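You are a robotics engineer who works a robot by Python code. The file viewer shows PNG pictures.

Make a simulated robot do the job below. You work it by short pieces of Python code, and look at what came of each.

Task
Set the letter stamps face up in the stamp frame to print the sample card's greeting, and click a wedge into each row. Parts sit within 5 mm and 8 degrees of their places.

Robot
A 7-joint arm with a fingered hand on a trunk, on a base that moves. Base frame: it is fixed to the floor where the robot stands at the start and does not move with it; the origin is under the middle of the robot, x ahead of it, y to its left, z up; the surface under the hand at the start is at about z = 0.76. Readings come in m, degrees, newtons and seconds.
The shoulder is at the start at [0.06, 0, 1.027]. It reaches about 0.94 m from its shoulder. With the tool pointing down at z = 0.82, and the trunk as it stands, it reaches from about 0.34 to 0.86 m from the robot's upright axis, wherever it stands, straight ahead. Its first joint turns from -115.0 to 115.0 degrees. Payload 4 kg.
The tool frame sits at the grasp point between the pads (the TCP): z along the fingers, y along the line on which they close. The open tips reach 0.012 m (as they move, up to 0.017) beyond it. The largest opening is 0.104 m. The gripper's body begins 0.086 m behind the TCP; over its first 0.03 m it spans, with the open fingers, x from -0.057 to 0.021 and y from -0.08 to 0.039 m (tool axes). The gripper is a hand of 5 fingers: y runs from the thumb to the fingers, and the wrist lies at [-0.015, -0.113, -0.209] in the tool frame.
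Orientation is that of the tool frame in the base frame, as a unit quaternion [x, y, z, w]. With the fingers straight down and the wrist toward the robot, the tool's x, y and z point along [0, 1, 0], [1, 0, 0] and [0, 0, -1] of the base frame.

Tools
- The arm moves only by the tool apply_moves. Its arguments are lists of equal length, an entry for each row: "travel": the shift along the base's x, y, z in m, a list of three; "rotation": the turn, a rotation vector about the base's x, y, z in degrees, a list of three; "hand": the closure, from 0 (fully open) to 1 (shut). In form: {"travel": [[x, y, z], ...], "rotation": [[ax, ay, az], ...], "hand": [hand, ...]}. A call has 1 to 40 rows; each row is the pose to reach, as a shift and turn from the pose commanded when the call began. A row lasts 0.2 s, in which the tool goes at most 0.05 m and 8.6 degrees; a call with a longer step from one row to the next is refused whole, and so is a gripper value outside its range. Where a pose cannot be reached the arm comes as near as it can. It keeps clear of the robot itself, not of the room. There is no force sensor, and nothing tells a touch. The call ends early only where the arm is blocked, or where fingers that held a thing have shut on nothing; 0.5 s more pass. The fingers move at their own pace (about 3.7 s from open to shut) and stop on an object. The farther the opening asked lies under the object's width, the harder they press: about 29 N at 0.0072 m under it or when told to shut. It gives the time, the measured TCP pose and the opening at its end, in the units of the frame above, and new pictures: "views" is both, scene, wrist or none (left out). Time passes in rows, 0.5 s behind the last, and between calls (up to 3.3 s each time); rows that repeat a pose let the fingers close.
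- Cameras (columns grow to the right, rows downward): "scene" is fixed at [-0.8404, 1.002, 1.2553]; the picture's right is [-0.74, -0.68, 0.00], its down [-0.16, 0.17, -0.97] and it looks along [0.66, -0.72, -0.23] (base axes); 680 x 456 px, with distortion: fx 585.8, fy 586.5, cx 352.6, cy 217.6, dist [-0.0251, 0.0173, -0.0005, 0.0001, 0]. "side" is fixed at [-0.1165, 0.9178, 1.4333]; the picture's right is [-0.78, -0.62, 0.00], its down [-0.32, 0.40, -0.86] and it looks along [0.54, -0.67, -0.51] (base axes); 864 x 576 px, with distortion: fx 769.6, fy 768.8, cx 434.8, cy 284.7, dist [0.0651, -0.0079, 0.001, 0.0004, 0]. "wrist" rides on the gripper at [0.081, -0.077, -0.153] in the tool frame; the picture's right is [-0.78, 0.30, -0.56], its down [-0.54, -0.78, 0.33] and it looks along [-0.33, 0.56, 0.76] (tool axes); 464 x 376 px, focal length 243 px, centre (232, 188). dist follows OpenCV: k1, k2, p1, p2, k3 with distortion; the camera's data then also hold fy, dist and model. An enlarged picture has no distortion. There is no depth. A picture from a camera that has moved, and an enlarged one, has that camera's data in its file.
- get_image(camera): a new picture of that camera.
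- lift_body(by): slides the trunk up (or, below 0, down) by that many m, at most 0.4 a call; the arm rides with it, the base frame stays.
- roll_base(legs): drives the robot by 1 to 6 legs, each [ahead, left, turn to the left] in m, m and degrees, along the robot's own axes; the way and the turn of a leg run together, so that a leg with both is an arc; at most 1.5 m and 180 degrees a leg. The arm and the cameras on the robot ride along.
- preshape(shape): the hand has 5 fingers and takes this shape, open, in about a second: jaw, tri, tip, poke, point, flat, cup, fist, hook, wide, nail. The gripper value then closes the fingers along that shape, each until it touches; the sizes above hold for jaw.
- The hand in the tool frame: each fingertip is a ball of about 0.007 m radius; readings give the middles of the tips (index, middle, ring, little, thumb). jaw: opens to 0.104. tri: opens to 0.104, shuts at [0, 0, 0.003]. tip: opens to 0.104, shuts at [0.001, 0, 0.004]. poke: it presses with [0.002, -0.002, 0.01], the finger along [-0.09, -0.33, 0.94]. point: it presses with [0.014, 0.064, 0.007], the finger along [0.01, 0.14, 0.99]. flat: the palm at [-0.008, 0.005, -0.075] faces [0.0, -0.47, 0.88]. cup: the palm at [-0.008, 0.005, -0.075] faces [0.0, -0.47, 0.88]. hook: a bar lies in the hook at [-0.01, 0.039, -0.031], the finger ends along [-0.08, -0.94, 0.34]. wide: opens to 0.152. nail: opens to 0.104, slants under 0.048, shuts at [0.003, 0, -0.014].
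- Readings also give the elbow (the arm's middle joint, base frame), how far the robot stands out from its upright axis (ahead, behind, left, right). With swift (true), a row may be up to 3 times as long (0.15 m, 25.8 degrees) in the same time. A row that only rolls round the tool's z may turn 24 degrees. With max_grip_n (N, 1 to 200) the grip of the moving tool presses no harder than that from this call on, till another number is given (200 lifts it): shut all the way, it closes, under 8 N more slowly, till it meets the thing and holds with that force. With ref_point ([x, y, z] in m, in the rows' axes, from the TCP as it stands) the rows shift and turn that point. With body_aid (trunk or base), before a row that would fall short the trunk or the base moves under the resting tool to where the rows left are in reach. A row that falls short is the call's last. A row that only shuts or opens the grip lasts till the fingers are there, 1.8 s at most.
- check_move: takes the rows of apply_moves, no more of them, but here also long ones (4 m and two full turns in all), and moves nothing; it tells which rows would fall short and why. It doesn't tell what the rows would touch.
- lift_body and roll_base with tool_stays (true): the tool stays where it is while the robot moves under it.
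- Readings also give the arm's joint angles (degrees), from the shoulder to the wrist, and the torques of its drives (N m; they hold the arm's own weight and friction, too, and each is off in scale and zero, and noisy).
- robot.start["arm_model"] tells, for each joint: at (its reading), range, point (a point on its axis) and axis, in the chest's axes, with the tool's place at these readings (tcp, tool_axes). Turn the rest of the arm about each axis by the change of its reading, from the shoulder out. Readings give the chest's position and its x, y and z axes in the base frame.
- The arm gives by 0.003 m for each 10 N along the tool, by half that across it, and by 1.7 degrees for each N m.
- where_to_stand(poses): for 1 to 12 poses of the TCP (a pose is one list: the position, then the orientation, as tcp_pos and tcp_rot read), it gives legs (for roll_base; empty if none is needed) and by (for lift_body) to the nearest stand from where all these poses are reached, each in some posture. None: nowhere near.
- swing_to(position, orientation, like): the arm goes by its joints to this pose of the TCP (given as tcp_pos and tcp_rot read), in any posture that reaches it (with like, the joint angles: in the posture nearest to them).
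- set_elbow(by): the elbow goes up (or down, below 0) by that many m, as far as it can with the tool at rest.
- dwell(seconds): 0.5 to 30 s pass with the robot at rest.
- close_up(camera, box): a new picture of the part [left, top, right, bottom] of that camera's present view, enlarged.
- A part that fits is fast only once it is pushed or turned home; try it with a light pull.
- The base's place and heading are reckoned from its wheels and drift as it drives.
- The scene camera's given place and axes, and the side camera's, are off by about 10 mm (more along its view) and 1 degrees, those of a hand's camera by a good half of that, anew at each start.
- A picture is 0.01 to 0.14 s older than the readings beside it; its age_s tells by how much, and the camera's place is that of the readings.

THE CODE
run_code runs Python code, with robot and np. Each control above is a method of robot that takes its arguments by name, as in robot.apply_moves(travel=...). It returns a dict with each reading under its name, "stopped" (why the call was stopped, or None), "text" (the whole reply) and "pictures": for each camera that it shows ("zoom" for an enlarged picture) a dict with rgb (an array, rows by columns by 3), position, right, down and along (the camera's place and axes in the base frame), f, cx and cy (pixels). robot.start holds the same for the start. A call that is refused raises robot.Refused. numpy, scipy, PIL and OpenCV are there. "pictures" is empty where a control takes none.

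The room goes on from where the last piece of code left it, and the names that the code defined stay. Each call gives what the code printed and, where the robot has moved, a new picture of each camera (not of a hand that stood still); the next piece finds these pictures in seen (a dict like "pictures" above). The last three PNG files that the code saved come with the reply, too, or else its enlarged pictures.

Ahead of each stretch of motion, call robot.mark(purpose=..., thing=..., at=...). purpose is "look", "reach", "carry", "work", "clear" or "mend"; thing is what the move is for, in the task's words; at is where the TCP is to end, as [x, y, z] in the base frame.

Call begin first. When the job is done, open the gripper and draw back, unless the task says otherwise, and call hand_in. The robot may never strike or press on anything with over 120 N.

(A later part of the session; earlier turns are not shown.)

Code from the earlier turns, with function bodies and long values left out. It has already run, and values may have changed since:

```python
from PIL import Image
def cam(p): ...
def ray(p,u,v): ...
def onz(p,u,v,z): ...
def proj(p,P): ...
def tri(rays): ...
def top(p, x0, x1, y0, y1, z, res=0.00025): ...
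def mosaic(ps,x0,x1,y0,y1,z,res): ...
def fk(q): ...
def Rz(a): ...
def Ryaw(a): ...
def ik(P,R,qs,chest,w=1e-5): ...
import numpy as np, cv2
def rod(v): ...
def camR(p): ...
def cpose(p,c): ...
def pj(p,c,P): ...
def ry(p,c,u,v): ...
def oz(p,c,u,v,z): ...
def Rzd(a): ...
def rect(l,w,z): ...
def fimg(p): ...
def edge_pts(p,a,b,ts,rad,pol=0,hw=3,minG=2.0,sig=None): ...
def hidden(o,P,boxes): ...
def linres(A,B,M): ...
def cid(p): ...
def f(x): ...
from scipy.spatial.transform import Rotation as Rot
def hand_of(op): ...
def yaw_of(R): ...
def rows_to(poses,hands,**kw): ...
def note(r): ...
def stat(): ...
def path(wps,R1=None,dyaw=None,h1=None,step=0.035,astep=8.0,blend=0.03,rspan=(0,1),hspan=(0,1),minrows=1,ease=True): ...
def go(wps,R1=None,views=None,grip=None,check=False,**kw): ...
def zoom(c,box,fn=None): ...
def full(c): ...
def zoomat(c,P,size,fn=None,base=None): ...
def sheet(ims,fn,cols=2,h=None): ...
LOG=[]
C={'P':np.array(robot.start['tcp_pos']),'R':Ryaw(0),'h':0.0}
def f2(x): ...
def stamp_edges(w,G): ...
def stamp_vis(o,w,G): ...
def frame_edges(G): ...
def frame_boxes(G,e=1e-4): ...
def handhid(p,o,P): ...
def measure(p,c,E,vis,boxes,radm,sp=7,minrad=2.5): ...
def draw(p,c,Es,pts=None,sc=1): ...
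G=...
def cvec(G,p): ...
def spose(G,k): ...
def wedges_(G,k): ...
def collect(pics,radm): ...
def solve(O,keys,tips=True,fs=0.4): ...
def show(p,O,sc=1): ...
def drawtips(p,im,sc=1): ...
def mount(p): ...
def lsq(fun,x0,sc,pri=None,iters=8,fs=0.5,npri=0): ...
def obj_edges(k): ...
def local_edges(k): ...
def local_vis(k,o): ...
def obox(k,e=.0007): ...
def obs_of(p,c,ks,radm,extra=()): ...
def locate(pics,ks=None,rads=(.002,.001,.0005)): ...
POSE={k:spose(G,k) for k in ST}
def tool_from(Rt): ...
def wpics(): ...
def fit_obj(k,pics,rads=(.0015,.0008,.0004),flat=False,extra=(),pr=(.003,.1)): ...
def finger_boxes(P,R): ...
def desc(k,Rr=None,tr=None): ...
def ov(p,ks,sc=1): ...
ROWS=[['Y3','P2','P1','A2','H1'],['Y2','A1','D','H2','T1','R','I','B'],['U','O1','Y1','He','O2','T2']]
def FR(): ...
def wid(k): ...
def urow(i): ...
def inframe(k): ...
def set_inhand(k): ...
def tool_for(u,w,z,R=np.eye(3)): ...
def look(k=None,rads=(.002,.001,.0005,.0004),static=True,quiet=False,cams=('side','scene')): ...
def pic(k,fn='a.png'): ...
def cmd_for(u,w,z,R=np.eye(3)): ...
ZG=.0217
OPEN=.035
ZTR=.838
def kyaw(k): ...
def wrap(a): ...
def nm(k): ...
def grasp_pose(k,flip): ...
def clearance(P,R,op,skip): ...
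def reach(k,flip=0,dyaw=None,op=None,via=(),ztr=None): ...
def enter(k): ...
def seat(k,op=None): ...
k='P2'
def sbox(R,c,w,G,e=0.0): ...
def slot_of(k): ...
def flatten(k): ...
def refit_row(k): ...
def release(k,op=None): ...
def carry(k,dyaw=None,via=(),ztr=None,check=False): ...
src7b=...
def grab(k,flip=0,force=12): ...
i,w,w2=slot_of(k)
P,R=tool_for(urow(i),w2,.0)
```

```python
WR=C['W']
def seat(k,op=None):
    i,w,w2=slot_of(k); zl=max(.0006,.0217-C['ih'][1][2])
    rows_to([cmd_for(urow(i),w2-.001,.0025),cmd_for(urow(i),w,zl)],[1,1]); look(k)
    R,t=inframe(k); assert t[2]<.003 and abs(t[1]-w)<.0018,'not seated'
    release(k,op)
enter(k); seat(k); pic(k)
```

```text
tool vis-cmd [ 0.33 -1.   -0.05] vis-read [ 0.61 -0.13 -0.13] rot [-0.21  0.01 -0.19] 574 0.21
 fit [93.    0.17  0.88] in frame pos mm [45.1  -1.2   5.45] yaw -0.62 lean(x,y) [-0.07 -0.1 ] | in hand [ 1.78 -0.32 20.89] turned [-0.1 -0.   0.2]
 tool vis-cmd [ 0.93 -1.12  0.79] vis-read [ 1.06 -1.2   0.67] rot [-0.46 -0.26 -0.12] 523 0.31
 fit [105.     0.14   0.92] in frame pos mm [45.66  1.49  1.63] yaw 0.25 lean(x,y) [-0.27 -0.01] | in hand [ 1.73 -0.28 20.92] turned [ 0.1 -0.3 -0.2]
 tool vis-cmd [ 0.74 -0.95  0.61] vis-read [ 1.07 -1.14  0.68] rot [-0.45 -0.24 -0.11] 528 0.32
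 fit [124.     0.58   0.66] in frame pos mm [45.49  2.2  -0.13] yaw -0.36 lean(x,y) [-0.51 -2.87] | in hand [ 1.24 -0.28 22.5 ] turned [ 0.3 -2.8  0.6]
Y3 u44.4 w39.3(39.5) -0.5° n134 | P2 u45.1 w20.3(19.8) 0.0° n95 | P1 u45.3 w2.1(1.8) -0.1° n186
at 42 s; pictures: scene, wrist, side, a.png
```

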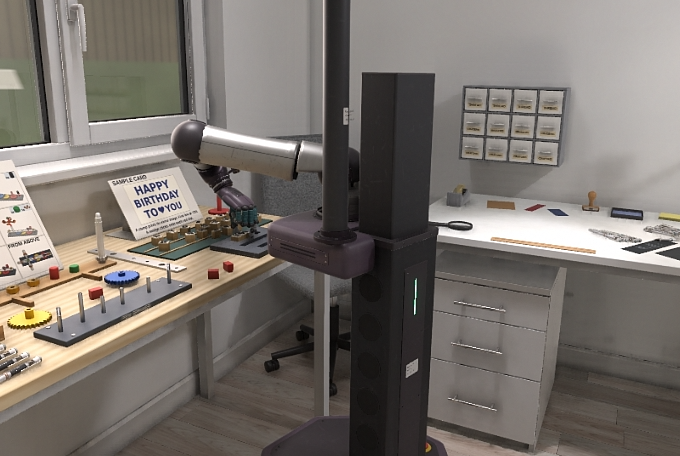

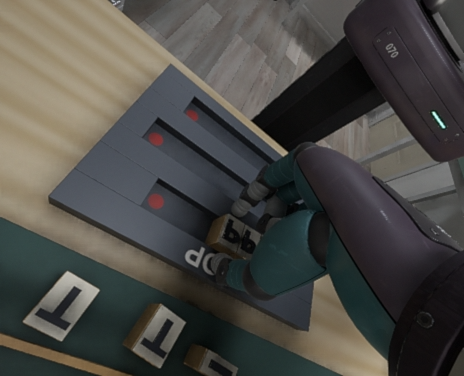

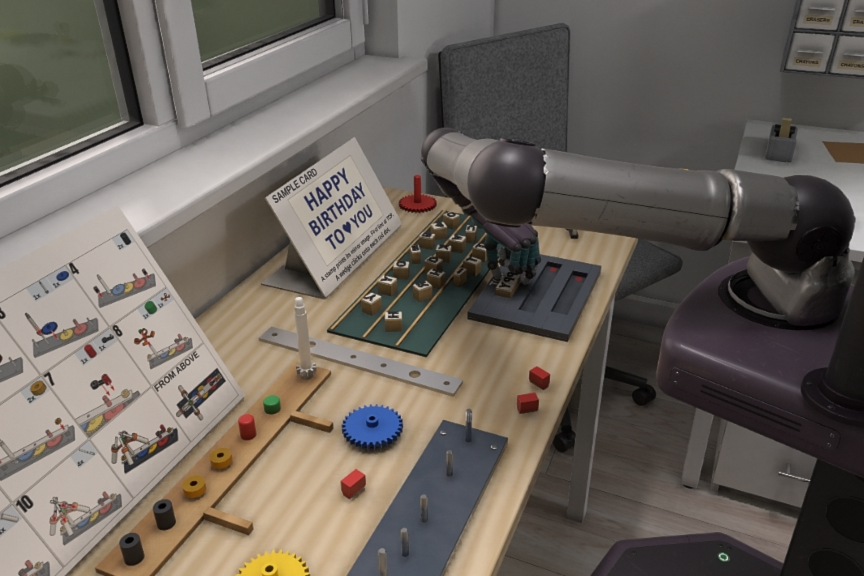

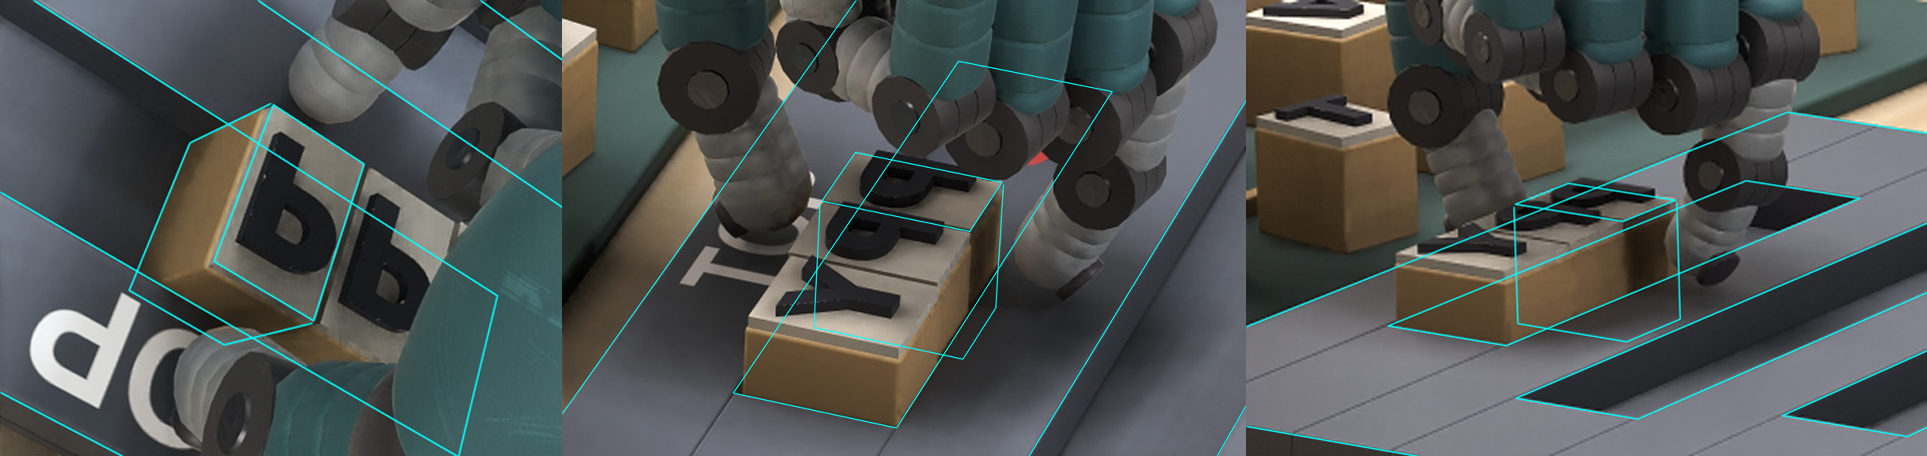

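```python
def grasp_pose(k,flip):
    R=Ryaw(kyaw(k)+180*flip); return POSE[k][1]+[0,0,ZG]-R@[.0007,-.0002,0],R
def reach(k,flip=0,dyaw=None,op=None,via=(),ztr=None,rs=(.022,-.008)):
    P,R=grasp_pose(k,flip); C['held']=None; z=ztr or ZTR
    a=([[C['P'][0],C['P'][1],z]]+list(via)+[[P[0],P[1],z],P+[0,0,.021]],R); kw=dict(dyaw=dyaw,rspan=rs,blend=.022,h1=hand_of(op or OPEN),hspan=(.4,.41))
    t=go(*a,check=True,**kw)['text'].split('\n')[0]; assert t.startswith('every'),t
    robot.mark(purpose='reach',thing=nm(k),at=[float(v) for v in P])
    go(*a,**kw); stat(); look(); print(' clearance',clearance(P,R,op or OPEN,k),C['r']['fingertips'][0],C['r']['fingertips'][4])
def survey_row(i,n,fn=None):
    RF,tF=FR(); ks=ROWS[i][:n]; ctr=np.mean([POSE[j][1] for j in ks],0)+[0,0,.015]
    H=[zoomat('side',ctr,.14),zoomat('scene',ctr,.16)]; out=[]
    for j in ks:
        flatten(j); q=fit_obj(j,H,rads=(.0008,.0005,.0004),flat=True,pr=(.001,.03)); R,t=inframe(j)
        out.append('%s u%.1f w%.1f(%.1f) %.1f° n%d'%(j,t[0]*1e3,t[1]*1e3,slot_of(j)[1]*1e3,np.degrees(np.arctan2(R[1,0],R[0,0])),q[0]))
    print(' | '.join(out))
    if fn: sheet(H,fn,2)
k='A2'; reach(k,0,op=.0315); survey_row(0,3)
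sheet([C['W'][0],zoomat('side',C['Pv']-[0,0,.02],.13),zoomat('scene',C['Pv']-[0,0,.02],.15)],'a.png',3,h=456)
```

```text
t 48.4 P [ 0.6505 -0.192   0.8093] err mm [-0.2  0.4 -0.8] yaw 11.36 rot err [-0.02  0.16 -0.12] open 0.0296 q [40.6, 52.7, 23.6, 80.9, 14.8, 20.5, -54.6] chest z 1.0269
 tool vis-cmd [-0.1  -0.52 -1.08] vis-read [ 0.15 -0.88 -0.25] rot [ 0.04  0.02 -0.14] 503 0.2
 clearance (np.float64(1.0), 'S') [0.0005, 0.0228, 0.0038] [-0.0003, -0.0226, 0.0028]
Y3 u44.5 w39.4(39.5) -0.2° n91 | P2 u45.2 w19.7(19.8) -0.2° n51 | P1 u45.3 w1.5(1.8) 0.1° n56
at 48 s; pictures: scene, wrist, side, a.png
```

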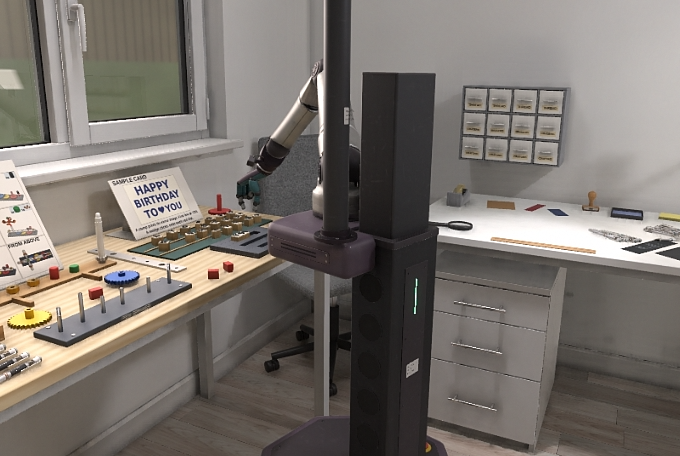

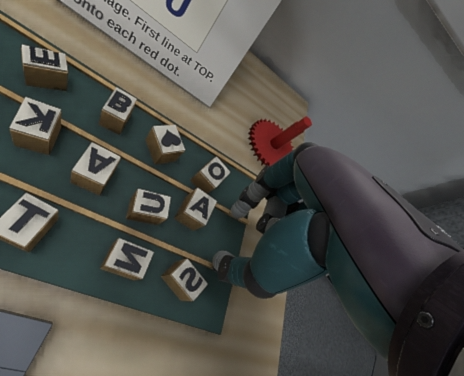

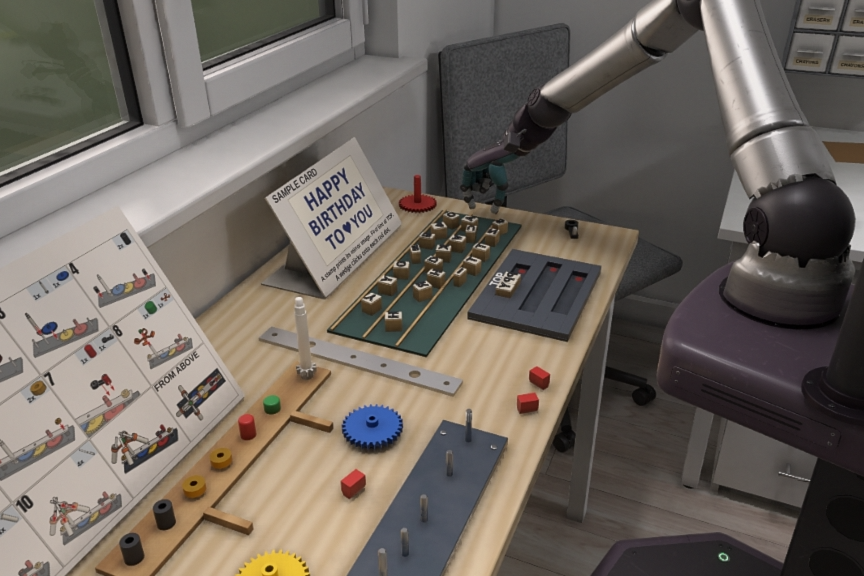

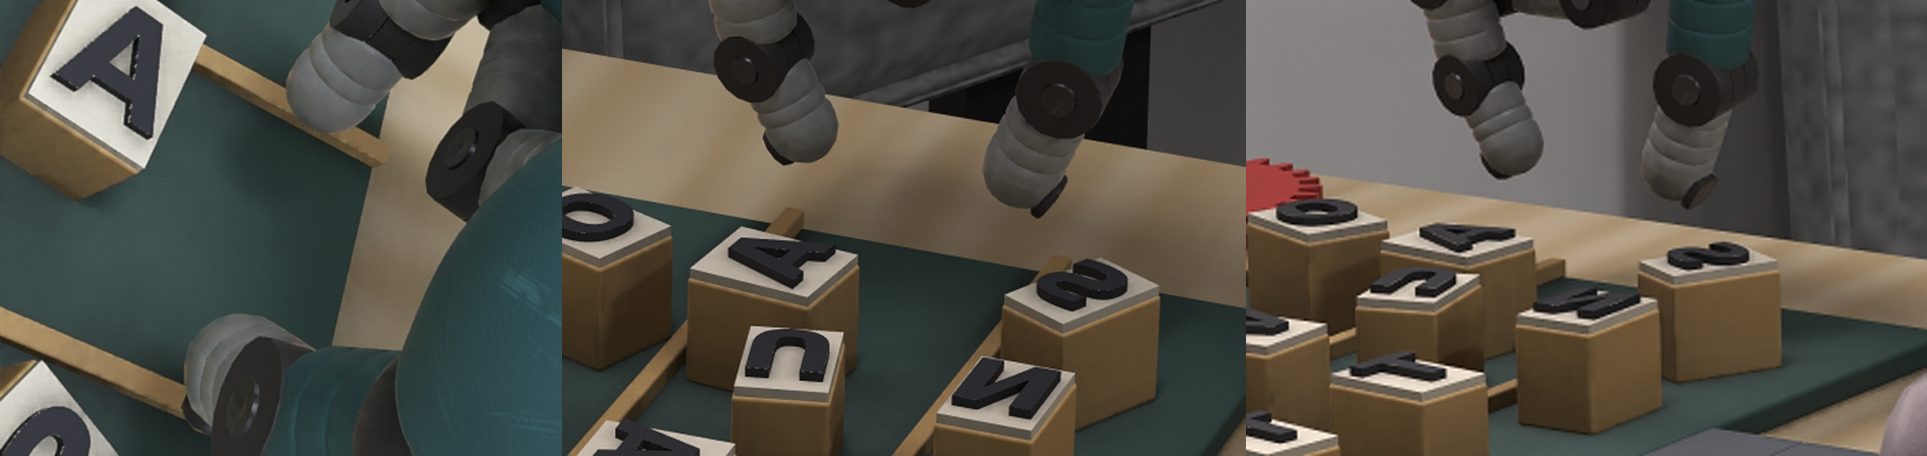

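```python
print(C['r']['text'])
W=C['W']; p=W[0]; s_=464/562
cs=np.array([oz(p,p['c'],u*s_,v*s_,G['zt']+G['tm']+.024) for u,v in [(27,90),(143,169),(205,35)]]); print(cs)
ctr=(cs[0]+cs[2])/2; d=cs[2]-cs[1]; old=dict(POSE)
POSE['A2']=(Rzd(np.degrees(np.arctan2(d[1],d[0]))),np.array([ctr[0],ctr[1],G['zt']+G['tm']]))
def survey(ks,pics=None,thr=.0004):
    for j in ks:
        R,t=POSE[j]; a=kyaw(j); P=pics or [zoomat('side',t+[0,0,.015],.12)]
        q=fit_obj(j,P,flat=True,rads=(.0015,.0008,.0004)); print(j,'moved mm',np.round((POSE[j][1]-t)[:2]*1e3,1),'deg %.1f'%wrap(kyaw(j)-a),np.round(q,2))
survey(['A2','S','N','U','O2','He','B','A1','T2','K'],W+[zoomat('side',[.65,-.14,.78],.2)])
print(desc('A2'),old['A2'][1]); print(clearance(*grasp_pose('A2',0),.0315,'A2'))
im=mosaic([zoom('side',[420,195,530,270])],0.56,0.76,-0.24,-0.02,0.787,0.0003); Image.fromarray(im).save('a.png')
for l in LOG[-3:]: print(l[2]['t'],l[2]['joint angles'],l[2]['elbow'])
```

```text
t: 48.4
tcp_pos: [0.6505, -0.192, 0.8093]
tcp_rot: [0.634, 0.774, -0.001, -0.001]
opening: 0.0296
shape: tip
fingertips: [[0.0005, 0.0228, 0.0038], [-0.009, -0.0036, -0.0472], [-0.0256, -0.0072, -0.0552], [-0.0354, -0.0079, -0.061], [-0.0003, -0.0226, 0.0028]]
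joint angles: [40.6, 52.7, 23.6, 80.9, 14.8, 20.5, -54.6]
joint torques: [-0.37, -20.78, 3.06, -6.18, 0.31, -0.56, 0.06]
elbow: [0.2713, -0.1816, 1.2396]
joints allow a turn about the tool's z of: [160.0, -90.0]
trunk travel left (down, up): [-0.607, 0.383]
robot x, y, heading: [0.0026, -0.0013, -0.1]
stands out: [0.697, 0.276, 0.276, 0.288]
chest position: [0.0022, 0.0003, 1.0269]
chest axes: [[1.0, 0.0, -0.0018], [0.0, 1.0, 0.0004], [0.0018, -0.0004, 1.0]]
[[ 0.6472 -0.1546  0.7914]
 [ 0.6499 -0.1755  0.7914]
 [ 0.6748 -0.1716  0.7914]]
A2 moved mm [ 0.  -0.1] deg -0.1 [222.     0.18   0.99]
S moved mm [ 0. -0.] deg -0.2 [154.     0.16   0.93]
N moved mm [-0.1  0. ] deg 0.1 [156.     0.33   0.98]
U moved mm [-0.  0.] deg 0.2 [147.     0.19   0.98]
O2 moved mm [-0.1  0. ] deg -0.1 [143.     0.13   0.98]
He moved mm [-0. -0.] deg -0.2 [176.     0.21   0.99]
B moved mm [-0.1  0.1] deg -0.0 [88.    0.13  0.9 ]
A1 moved mm [-0.1  0. ] deg 0.1 [107.     0.26   0.96]
T2 moved mm [-0.2  0.1] deg 0.1 [76.    0.05  0.89]
K moved mm [-0.1  0.1] deg -0.0 [72.    0.18  0.91]
pos mm [ 661.04 -163.24  767.44] yaw 8.89 lean(x,y) [-0. -0.] [ 0.6504 -0.1917  0.7674]
(np.float64(-5.2), 'O2')
40.8 [-40.9, 79.7, -73.4, 83.4, 47.2, 97.4, 126.2] [0.3201, 0.2281, 1.0866]
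42.3 [-41.0, 79.7, -73.3, 83.4, 47.2, 97.4, 126.2] [0.3201, 0.2281, 1.0866]
48.4 [40.6, 52.7, 23.6, 80.9, 14.8, 20.5, -54.6] [0.2713, -0.1816, 1.2396]
at 48 s; pictures: a.png
```

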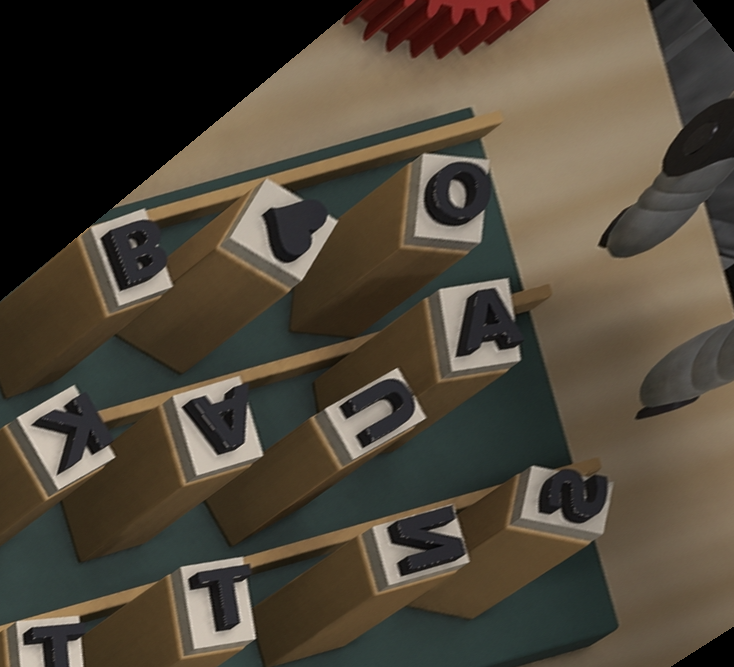

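```python
ROWS[0][3]='A1'; ROWS[1][1]='A2'
def verify(k):
    R,t=POSE[k]; a=kyaw(k); H=[zoomat('side',t+[0,0,.02],.12)]; C['H']=H
    q=fit_obj(k,C['W'][:2]+H,flat=True,extra=finger_boxes(C['Pv'],C['Rv'])); d=(POSE[k][1]-t)[:2]*1e3
    print(' target',k,'moved',np.round(d,1),'%.1f deg'%wrap(kyaw(k)-a),np.round(q,2))
    if not(q[0]>90 and q[2]>.7 and np.linalg.norm(d)<1.5): POSE[k]=(R,t); pic(k); raise RuntimeError('target not where expected')
k='A1'; reach(k,1); verify(k); grab(k,1); pic(k); carry(k,dyaw=wrap(G['Fy']-kyaw(k)+180)-180); pic(k,'b.png')
```

```text
t 50.2 P [ 0.6322 -0.0853  0.809 ] err mm [ 0.9  0.2 -1.1] yaw 16.42 rot err [-0.09  0.07 -0.25] open 0.0328 q [33.7, 47.5, 25.2, 92.4, 14.5, 12.8, -50.9] chest z 1.0269
 tool vis-cmd [ 1.05 -1.01 -0.59] vis-read [ 0.18 -1.21  0.55] rot [-0.14  0.02 -0.3 ] 869 0.21
 clearance (np.float64(3.9), 'T2') [0.0005, 0.0254, 0.0038] [-0.0013, -0.0258, 0.0029]
 target A1 moved [0. 0.] -0.1 deg [286.     0.11   0.95]
grip 0.0208 [0.0004, 0.0172, 0.0043] [-0.0003, -0.0194, 0.0019]
 tool vis-cmd [-0.25 -0.8  -0.56] vis-read [ 0.36 -0.78  0.56] rot [ 0.01 -0.07 -0.17] 768 0.28
 fit [226.     0.33   0.86] in frame pos mm [177.61 -88.     1.7 ] yaw -178.83 lean(x,y) [1.46 0.08] | in hand [-0.65 -0.47 21.35] turned [ 1.6 -0.2 -0.2]
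t 59.0 P [ 0.4834 -0.0586  0.8009] err mm [-0.9 -1.  -0.1] yaw -164.47 rot err [0.04 0.24 0.03] open 0.0208 q [-38.2, 83.4, -78.8, 80.7, 49.4, 101.7, 122.9] chest z 1.0273
 tool vis-cmd [ 0.8   0.34 -0.4 ] vis-read [ 1.67  1.34 -0.33] rot [-0.    0.13 -0.04] 612 0.22
 fit [176.     0.15   0.82] in frame pos mm [ 45.9  -22.09  12.72] yaw -1.36 lean(x,y) [1.77 0.26] | in hand [ 0.24 -0.48 21.44] turned [-1.6  0.3  1.3]
 aim u 45.08 w -18.08 (touch -18.32)
at 59 s; pictures: scene, wrist, side, a.png, b.png
```

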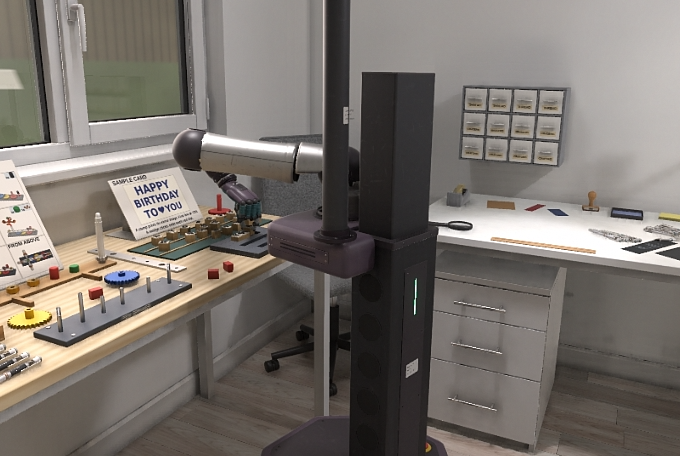

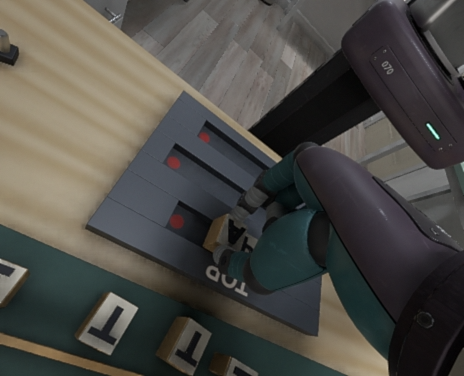

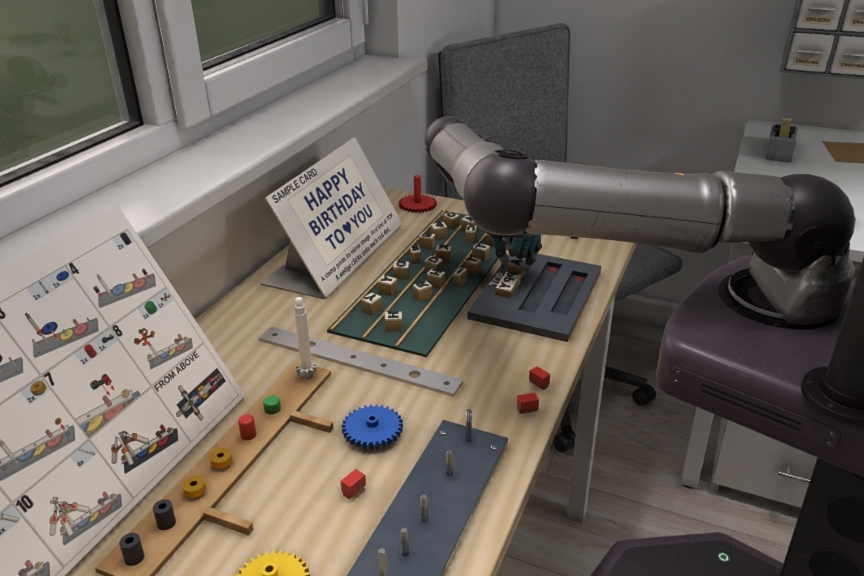

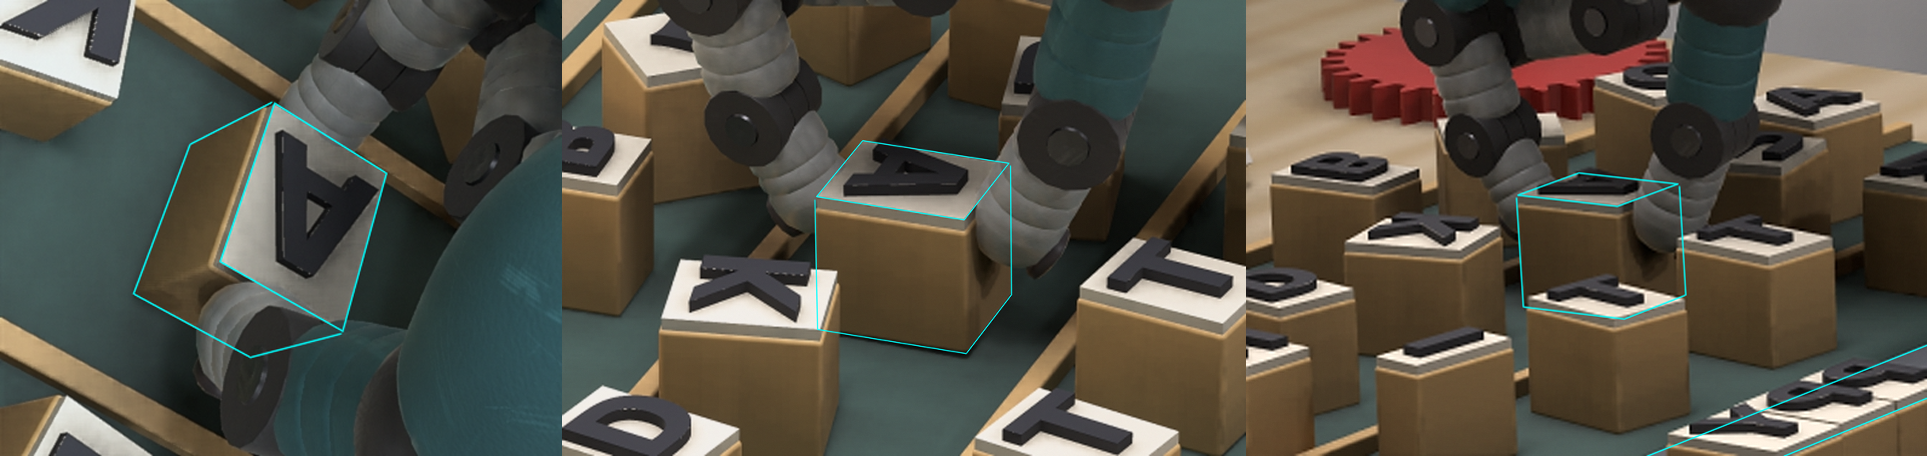

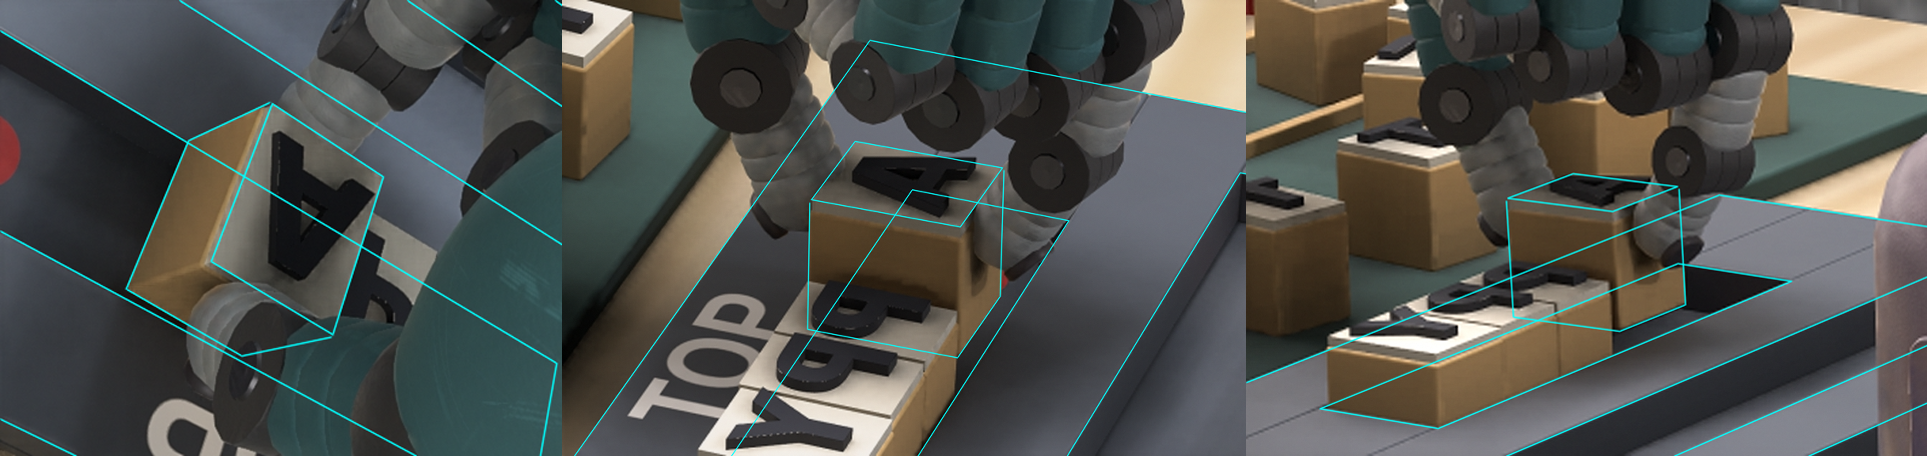

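```python
enter(k); seat(k); pic(k)
k='H1'; reach(k,0,dyaw=(kyaw(k)-yaw_of(C['R']))%360,ztr=.86,rs=(.025,-.035)); survey_row(0,4,'b.png'); verify(k)
```

```text
tool vis-cmd [ 0.92 -0.98 -0.25] vis-read [ 1.05 -0.68 -1.7 ] rot [-0.1   0.29 -0.33] 578 0.27
 fit [145.     0.17   0.83] in frame pos mm [ 44.79 -21.66   5.96] yaw 1.32 lean(x,y) [-0.11 -0.42] | in hand [-0.25 -0.51 21.13] turned [ 0.3 -0.5 -1.6]
 tool vis-cmd [ 1.11 -1.02 -0.03] vis-read [1.34 0.58 0.06] rot [-0.26 -0.3   0.12] 506 0.36
 fit [144.     0.19   0.83] in frame pos mm [ 45.55 -18.19   0.76] yaw 0.83 lean(x,y) [-0.46  0.31] | in hand [-0.35 -0.61 21.19] turned [-0.1 -0.  -0.4]
 tool vis-cmd [ 1.07 -1.91 -0.53] vis-read [ 1.49 -0.31 -0.34] rot [-0.11 -0.06  0.04] 588 0.27
 fit [195.     0.39   0.83] in frame pos mm [ 44.74 -18.6    0.01] yaw 0.25 lean(x,y) [ 0.15 -0.27] | in hand [-0.7  -0.16 21.42] turned [-0.4 -0.4  0.5]
Y3 u44.5 w39.5(39.5) -0.4° n162 | P2 u45.2 w19.7(19.8) -0.1° n63 | P1 u45.3 w1.6(1.8) 0.2° n93 | A1 u44.8 w-18.6(-18.1) 0.2° n219
Traceback (most recent call last):
  File "code29", line 2, in <module>
    k='H1'; reach(k,0,dyaw=(kyaw(k)-yaw_of(C['R']))%360,ztr=.86,rs=(.025,-.035)); survey_row(0,4,'b.png'); verify(k)
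            ~~~~~^^^^^^^^^^^^^^^^^^^^^^^^^^^^^^^^^^^^^^^^^^^^^^^^^^^^^^^^^^^^^^^
  File "code26", line 6, in reach
    t=go(*a,check=True,**kw)['text'].split('\n')[0]; assert t.startswith('every'),t
                                                            ~~~~~~~~~~~~^^^^^^^^^
AssertionError: would fall short: row 24, 25, 26, 27, 28, 29 (row 24: joint 6, 7 at its end (1 is at the shoulder); short by 0.006 m and 163.0 degrees; another posture of the arm reaches the last pose; with body_aid the robot looks for a place from which the rows are in reach)
at 62 s; pictures: scene, wrist, side, a.png
```

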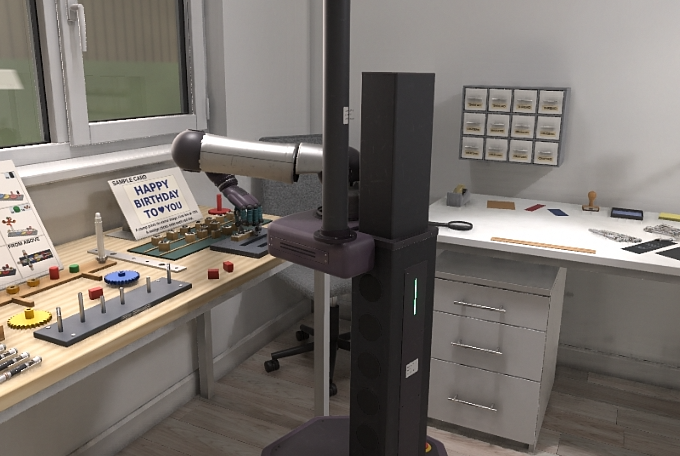

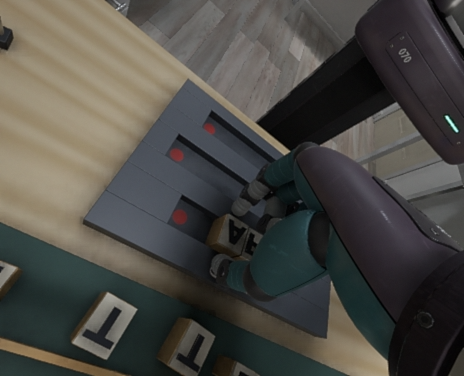

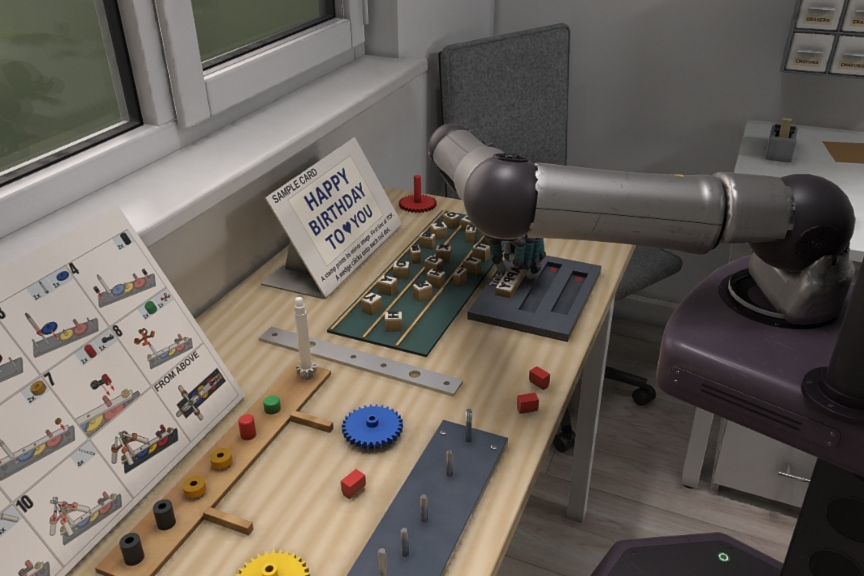

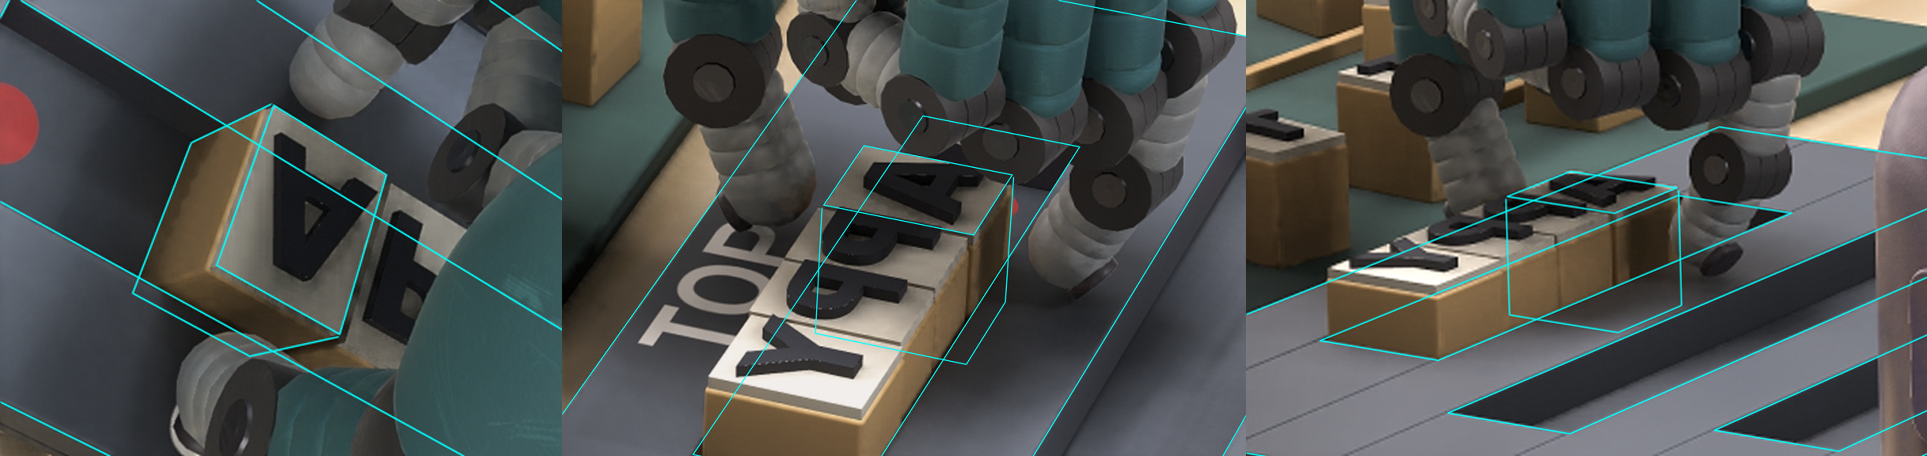

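```python
def rows_to(poses,hands,**kw):
    tr=[[float(v) for v in (P-C['P'])] for P,R in poses]; ro=[]; last=np.zeros(3)
    for P,R in poses:
        v=Rot.from_matrix(R@C['R'].T).as_rotvec(degrees=True); n=np.linalg.norm(v)
        if n>1:
            v2=v*(n-360)/n
            if np.linalg.norm(v2-last)<np.linalg.norm(v-last): v=v2
        last=v; ro.append([float(a) for a in v])
    if kw.pop('check',False): return robot.check_move(travel=tr,rotation=ro,hand=[float(h) for h in hands])
    r=robot.apply_moves(travel=tr,rotation=ro,hand=[float(h) for h in hands],**kw)
    C['P'],C['R'],C['h']=poses[-1][0].copy(),poses[-1][1].copy(),hands[-1]; note(r)
    if r['stopped']: print('STOPPED',r['text']); raise RuntimeError('stopped')
    return r
k='H1'; reach(k,0,dyaw=(kyaw(k)-yaw_of(C['R']))%360,ztr=.86,rs=(.025,-.035)); survey_row(0,4,'b.png'); verify(k)
```

```text
t 68.7 P [0.5524 0.1821 0.8088] err mm [-0.5  0.1 -1.3] yaw 41.84 rot err [0.04 0.36 0.11] open 0.0364 q [9.3, 42.3, 28.1, 104.8, 18.8, 5.2, -53.1] chest z 1.0273
 tool vis-cmd [-1.03 -1.42 -1.08] vis-read [-0.51 -1.5   0.25] rot [0.04 0.26 0.09] 378 0.15
 clearance (np.float64(29.4), 'Y1') [-0.0008, 0.0259, 0.0039] [-0.0005, -0.0245, 0.0029]
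Y3 u44.5 w39.3(39.5) -0.3° n123 | P2 u45.2 w19.6(19.8) -0.1° n54 | P1 u45.3 w1.5(1.8) 0.1° n59 | A1 u44.8 w-18.8(-18.1) 0.2° n96
 target H1 moved [ 0. -0.] 0.0 deg [227.     0.12   0.93]
at 69 s; pictures: scene, wrist, side, b.png
```

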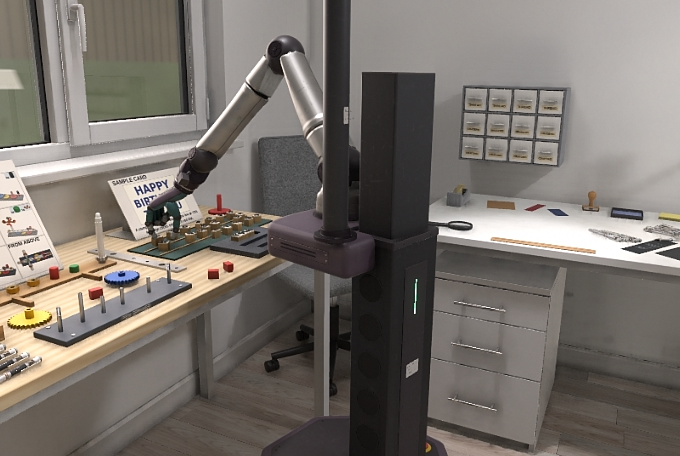

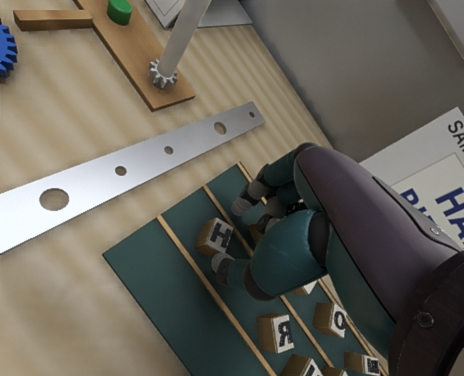

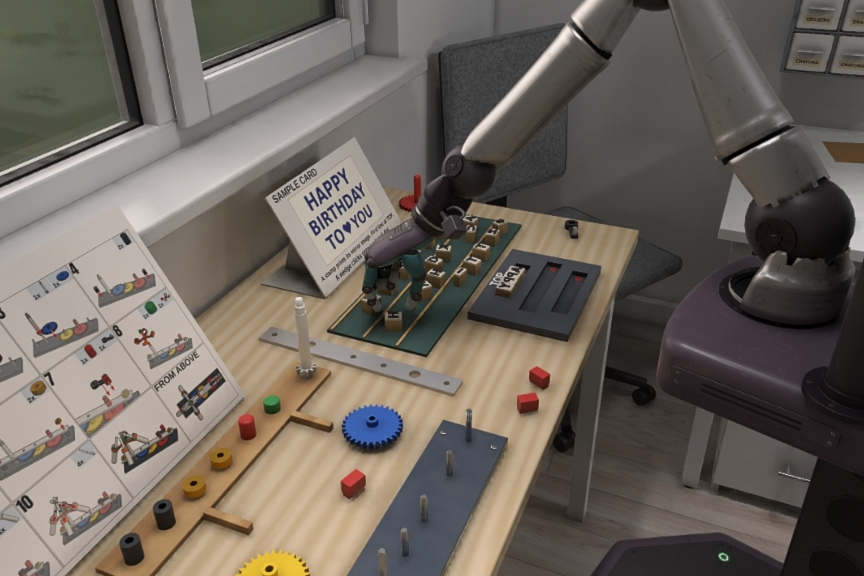

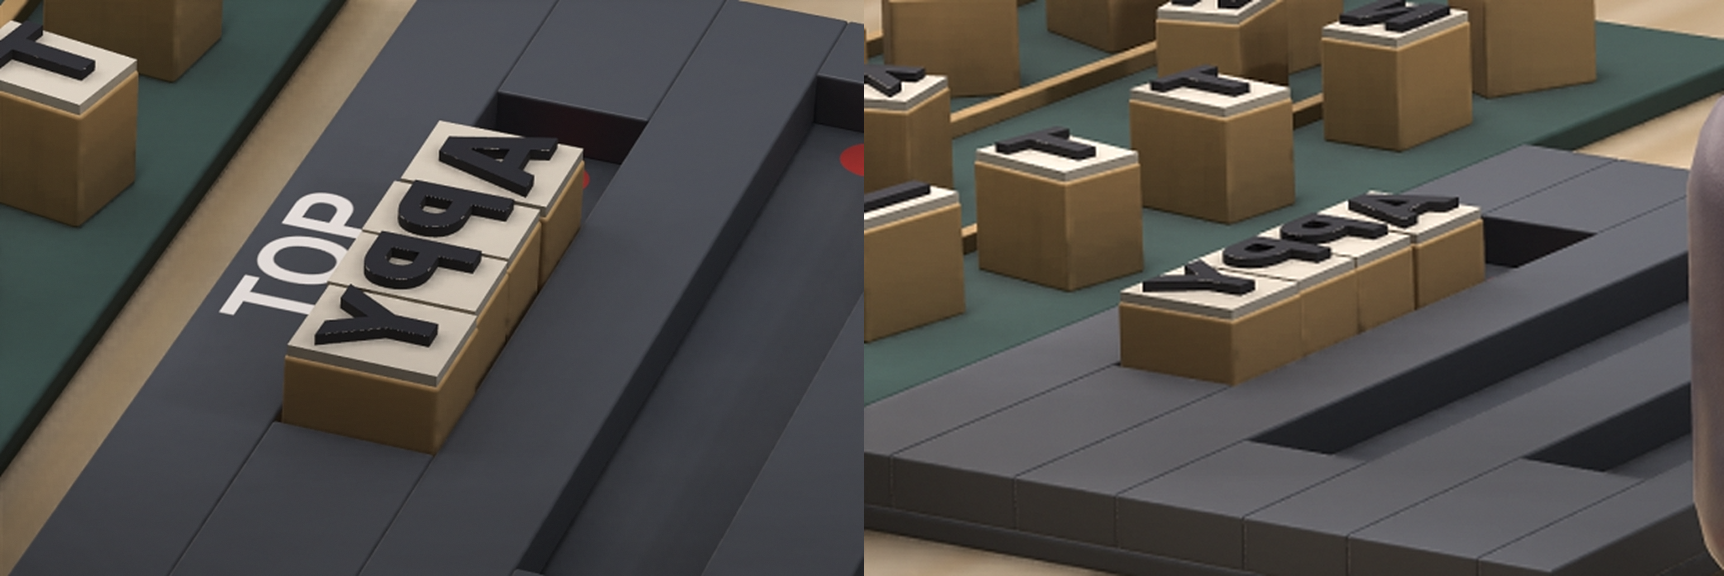

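```python
def nominal():
    Rh,th=C['ih']; Rn=np.round(Rh); c=th+Rh@[0,0,.018]
    if np.degrees(Rot.from_matrix(Rn@Rh.T).magnitude())<3: C['ih']=(Rn,c-Rn@[0,0,.018])
grab(k,0); nominal(); carry(k); enter(k); seat(k); pic(k)
```

```text
grip 0.021 [0.0001, 0.0174, 0.004] [0.0, -0.0187, 0.003]
 tool vis-cmd [-0.74 -1.4  -0.54] vis-read [ 0.33 -0.41  0.87] rot [ 0.01 -0.1   0.17] 189 0.15
 fit [210.     0.27   0.81] in frame pos mm [176.28 190.67   1.2 ] yaw 26.48 lean(x,y) [-0.82 -0.1 ] | in hand [ 0.08 -0.02 22.36] turned [-0.5 -0.  -0.4]
t 74.7 P [ 0.4875 -0.079   0.8023] err mm [-2.4 -1.7  0.3] yaw 15.85 rot err [-0.02  0.16  0.14] open 0.021 q [56.2, 40.4, 41.5, 121.0, 14.1, -1.8, -58.8] chest z 1.0275
 tool vis-cmd [-2.17 -1.08 -0.41] vis-read [ 0.22  0.58 -0.74] rot [0.01 0.1  0.08] 982 0.2
 fit [161.     0.16   0.91] in frame pos mm [ 42.87 -42.77  12.75] yaw 0.51 lean(x,y) [-0.27 -0.15] | in hand [ 0.09  0.02 22.39] turned [-0.4  0.1 -0.4]
 aim u 45.08 w -38.64 (touch -39.34)
 tool vis-cmd [-0.58 -0.68  2.51] vis-read [ 0.58 -0.64 -0.27] rot [ 0.22 -0.16  0.06] 959 0.19
 fit [157.     0.14   0.93] in frame pos mm [ 47.03 -41.8    9.33] yaw 0.05 lean(x,y) [-2.33 -0.21] | in hand [ 0.13  0.21 21.48] turned [-2.   0.1 -0.1]
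Traceback (most recent call last):
  File "code31", line 4, in <module>
    grab(k,0); nominal(); carry(k); enter(k); seat(k); pic(k)
                                    ~~~~~^^^
AssertionError: not in
at 76 s; pictures: scene, wrist, side, 348_zoom.png, 349_zoom.png, 350_zoom.png
```

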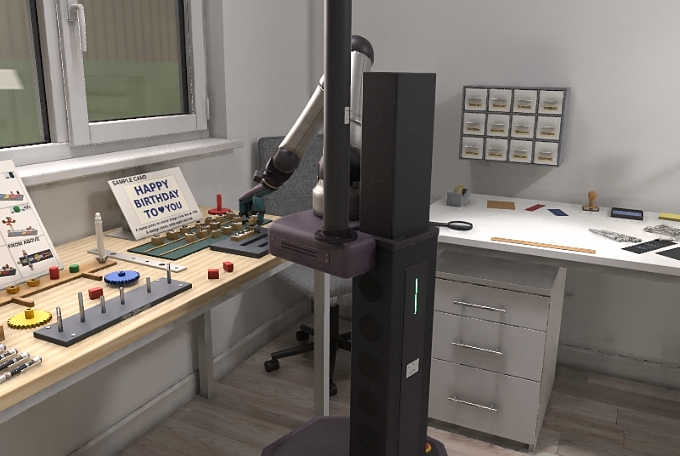

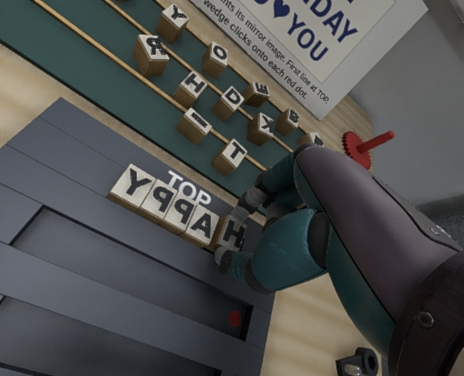

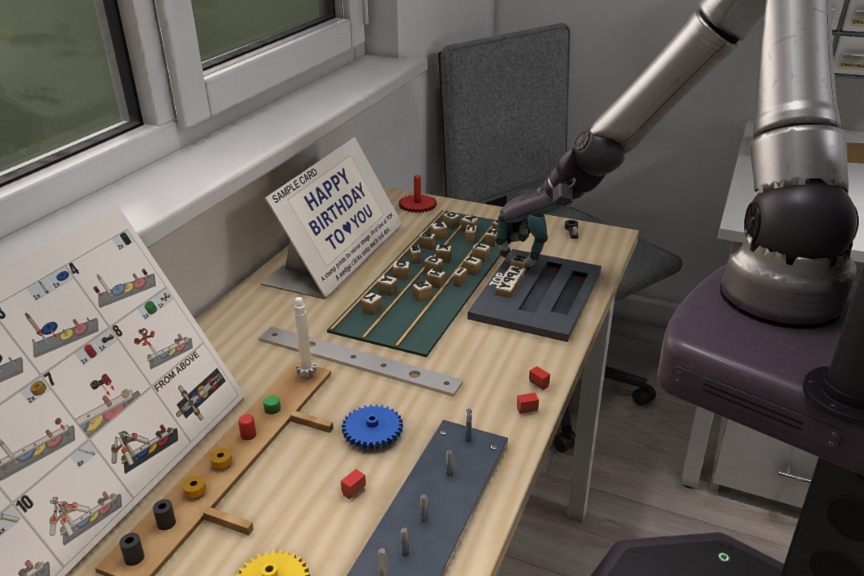

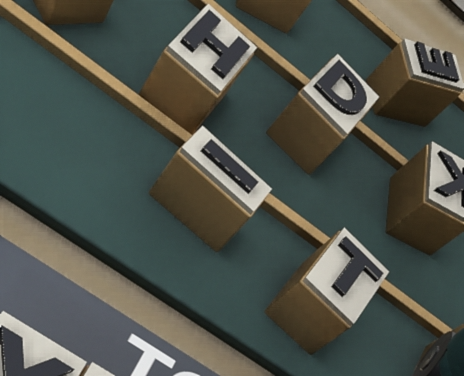

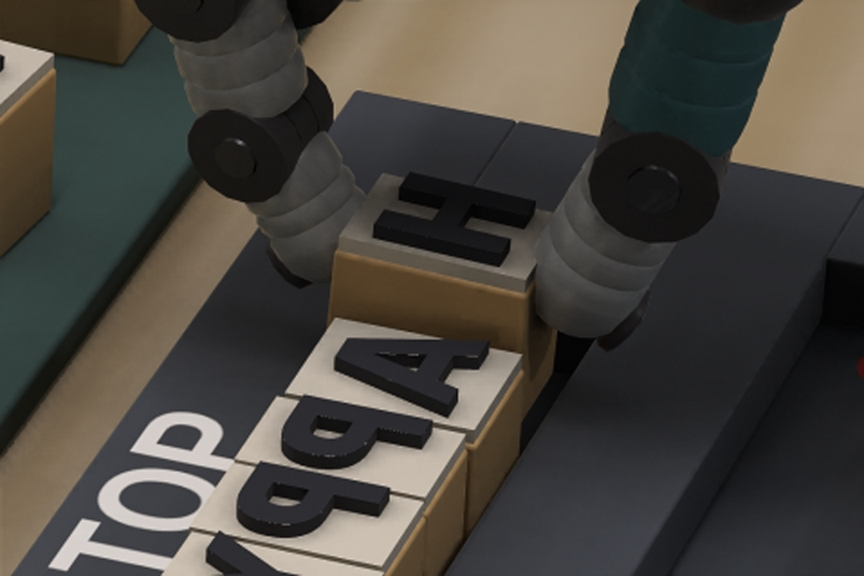

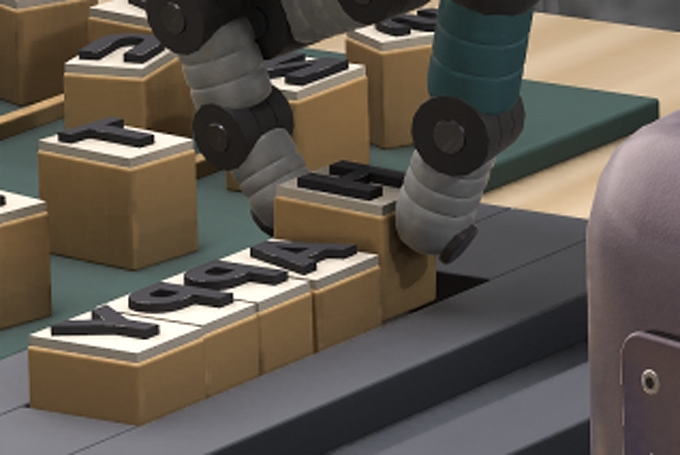

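```python
RF,tF=FR(); i,w,w2=slot_of(k)
robot.mark(purpose='mend',thing='letter stamp H',at=[float(v) for v in tool_for(urow(0),w,0)[0]])
P=C['P']; rows_to([(P+RF@np.array(d)*1e-3,C['R']) for d in ([-.8,0,3.0],[-2.3,0,3.0],[-2.3,0,2.0],[-2.1,0,0])],[1]*4); look(k); pic(k)
```

```text
tool vis-cmd [-0.03 -0.78 -1.2 ] vis-read [-0.6  -0.01  0.22] rot [ 0.27 -0.03  0.09] 969 0.21
 fit [115.     0.11   0.97] in frame pos mm [ 45.17 -41.93   5.03] yaw -0.30 lean(x,y) [ 0.44 -0.35] | in hand [ 0.21 -0.01 22.08] turned [2.6 0.  0.4]
at 77 s; pictures: scene, wrist, side, a.png
```

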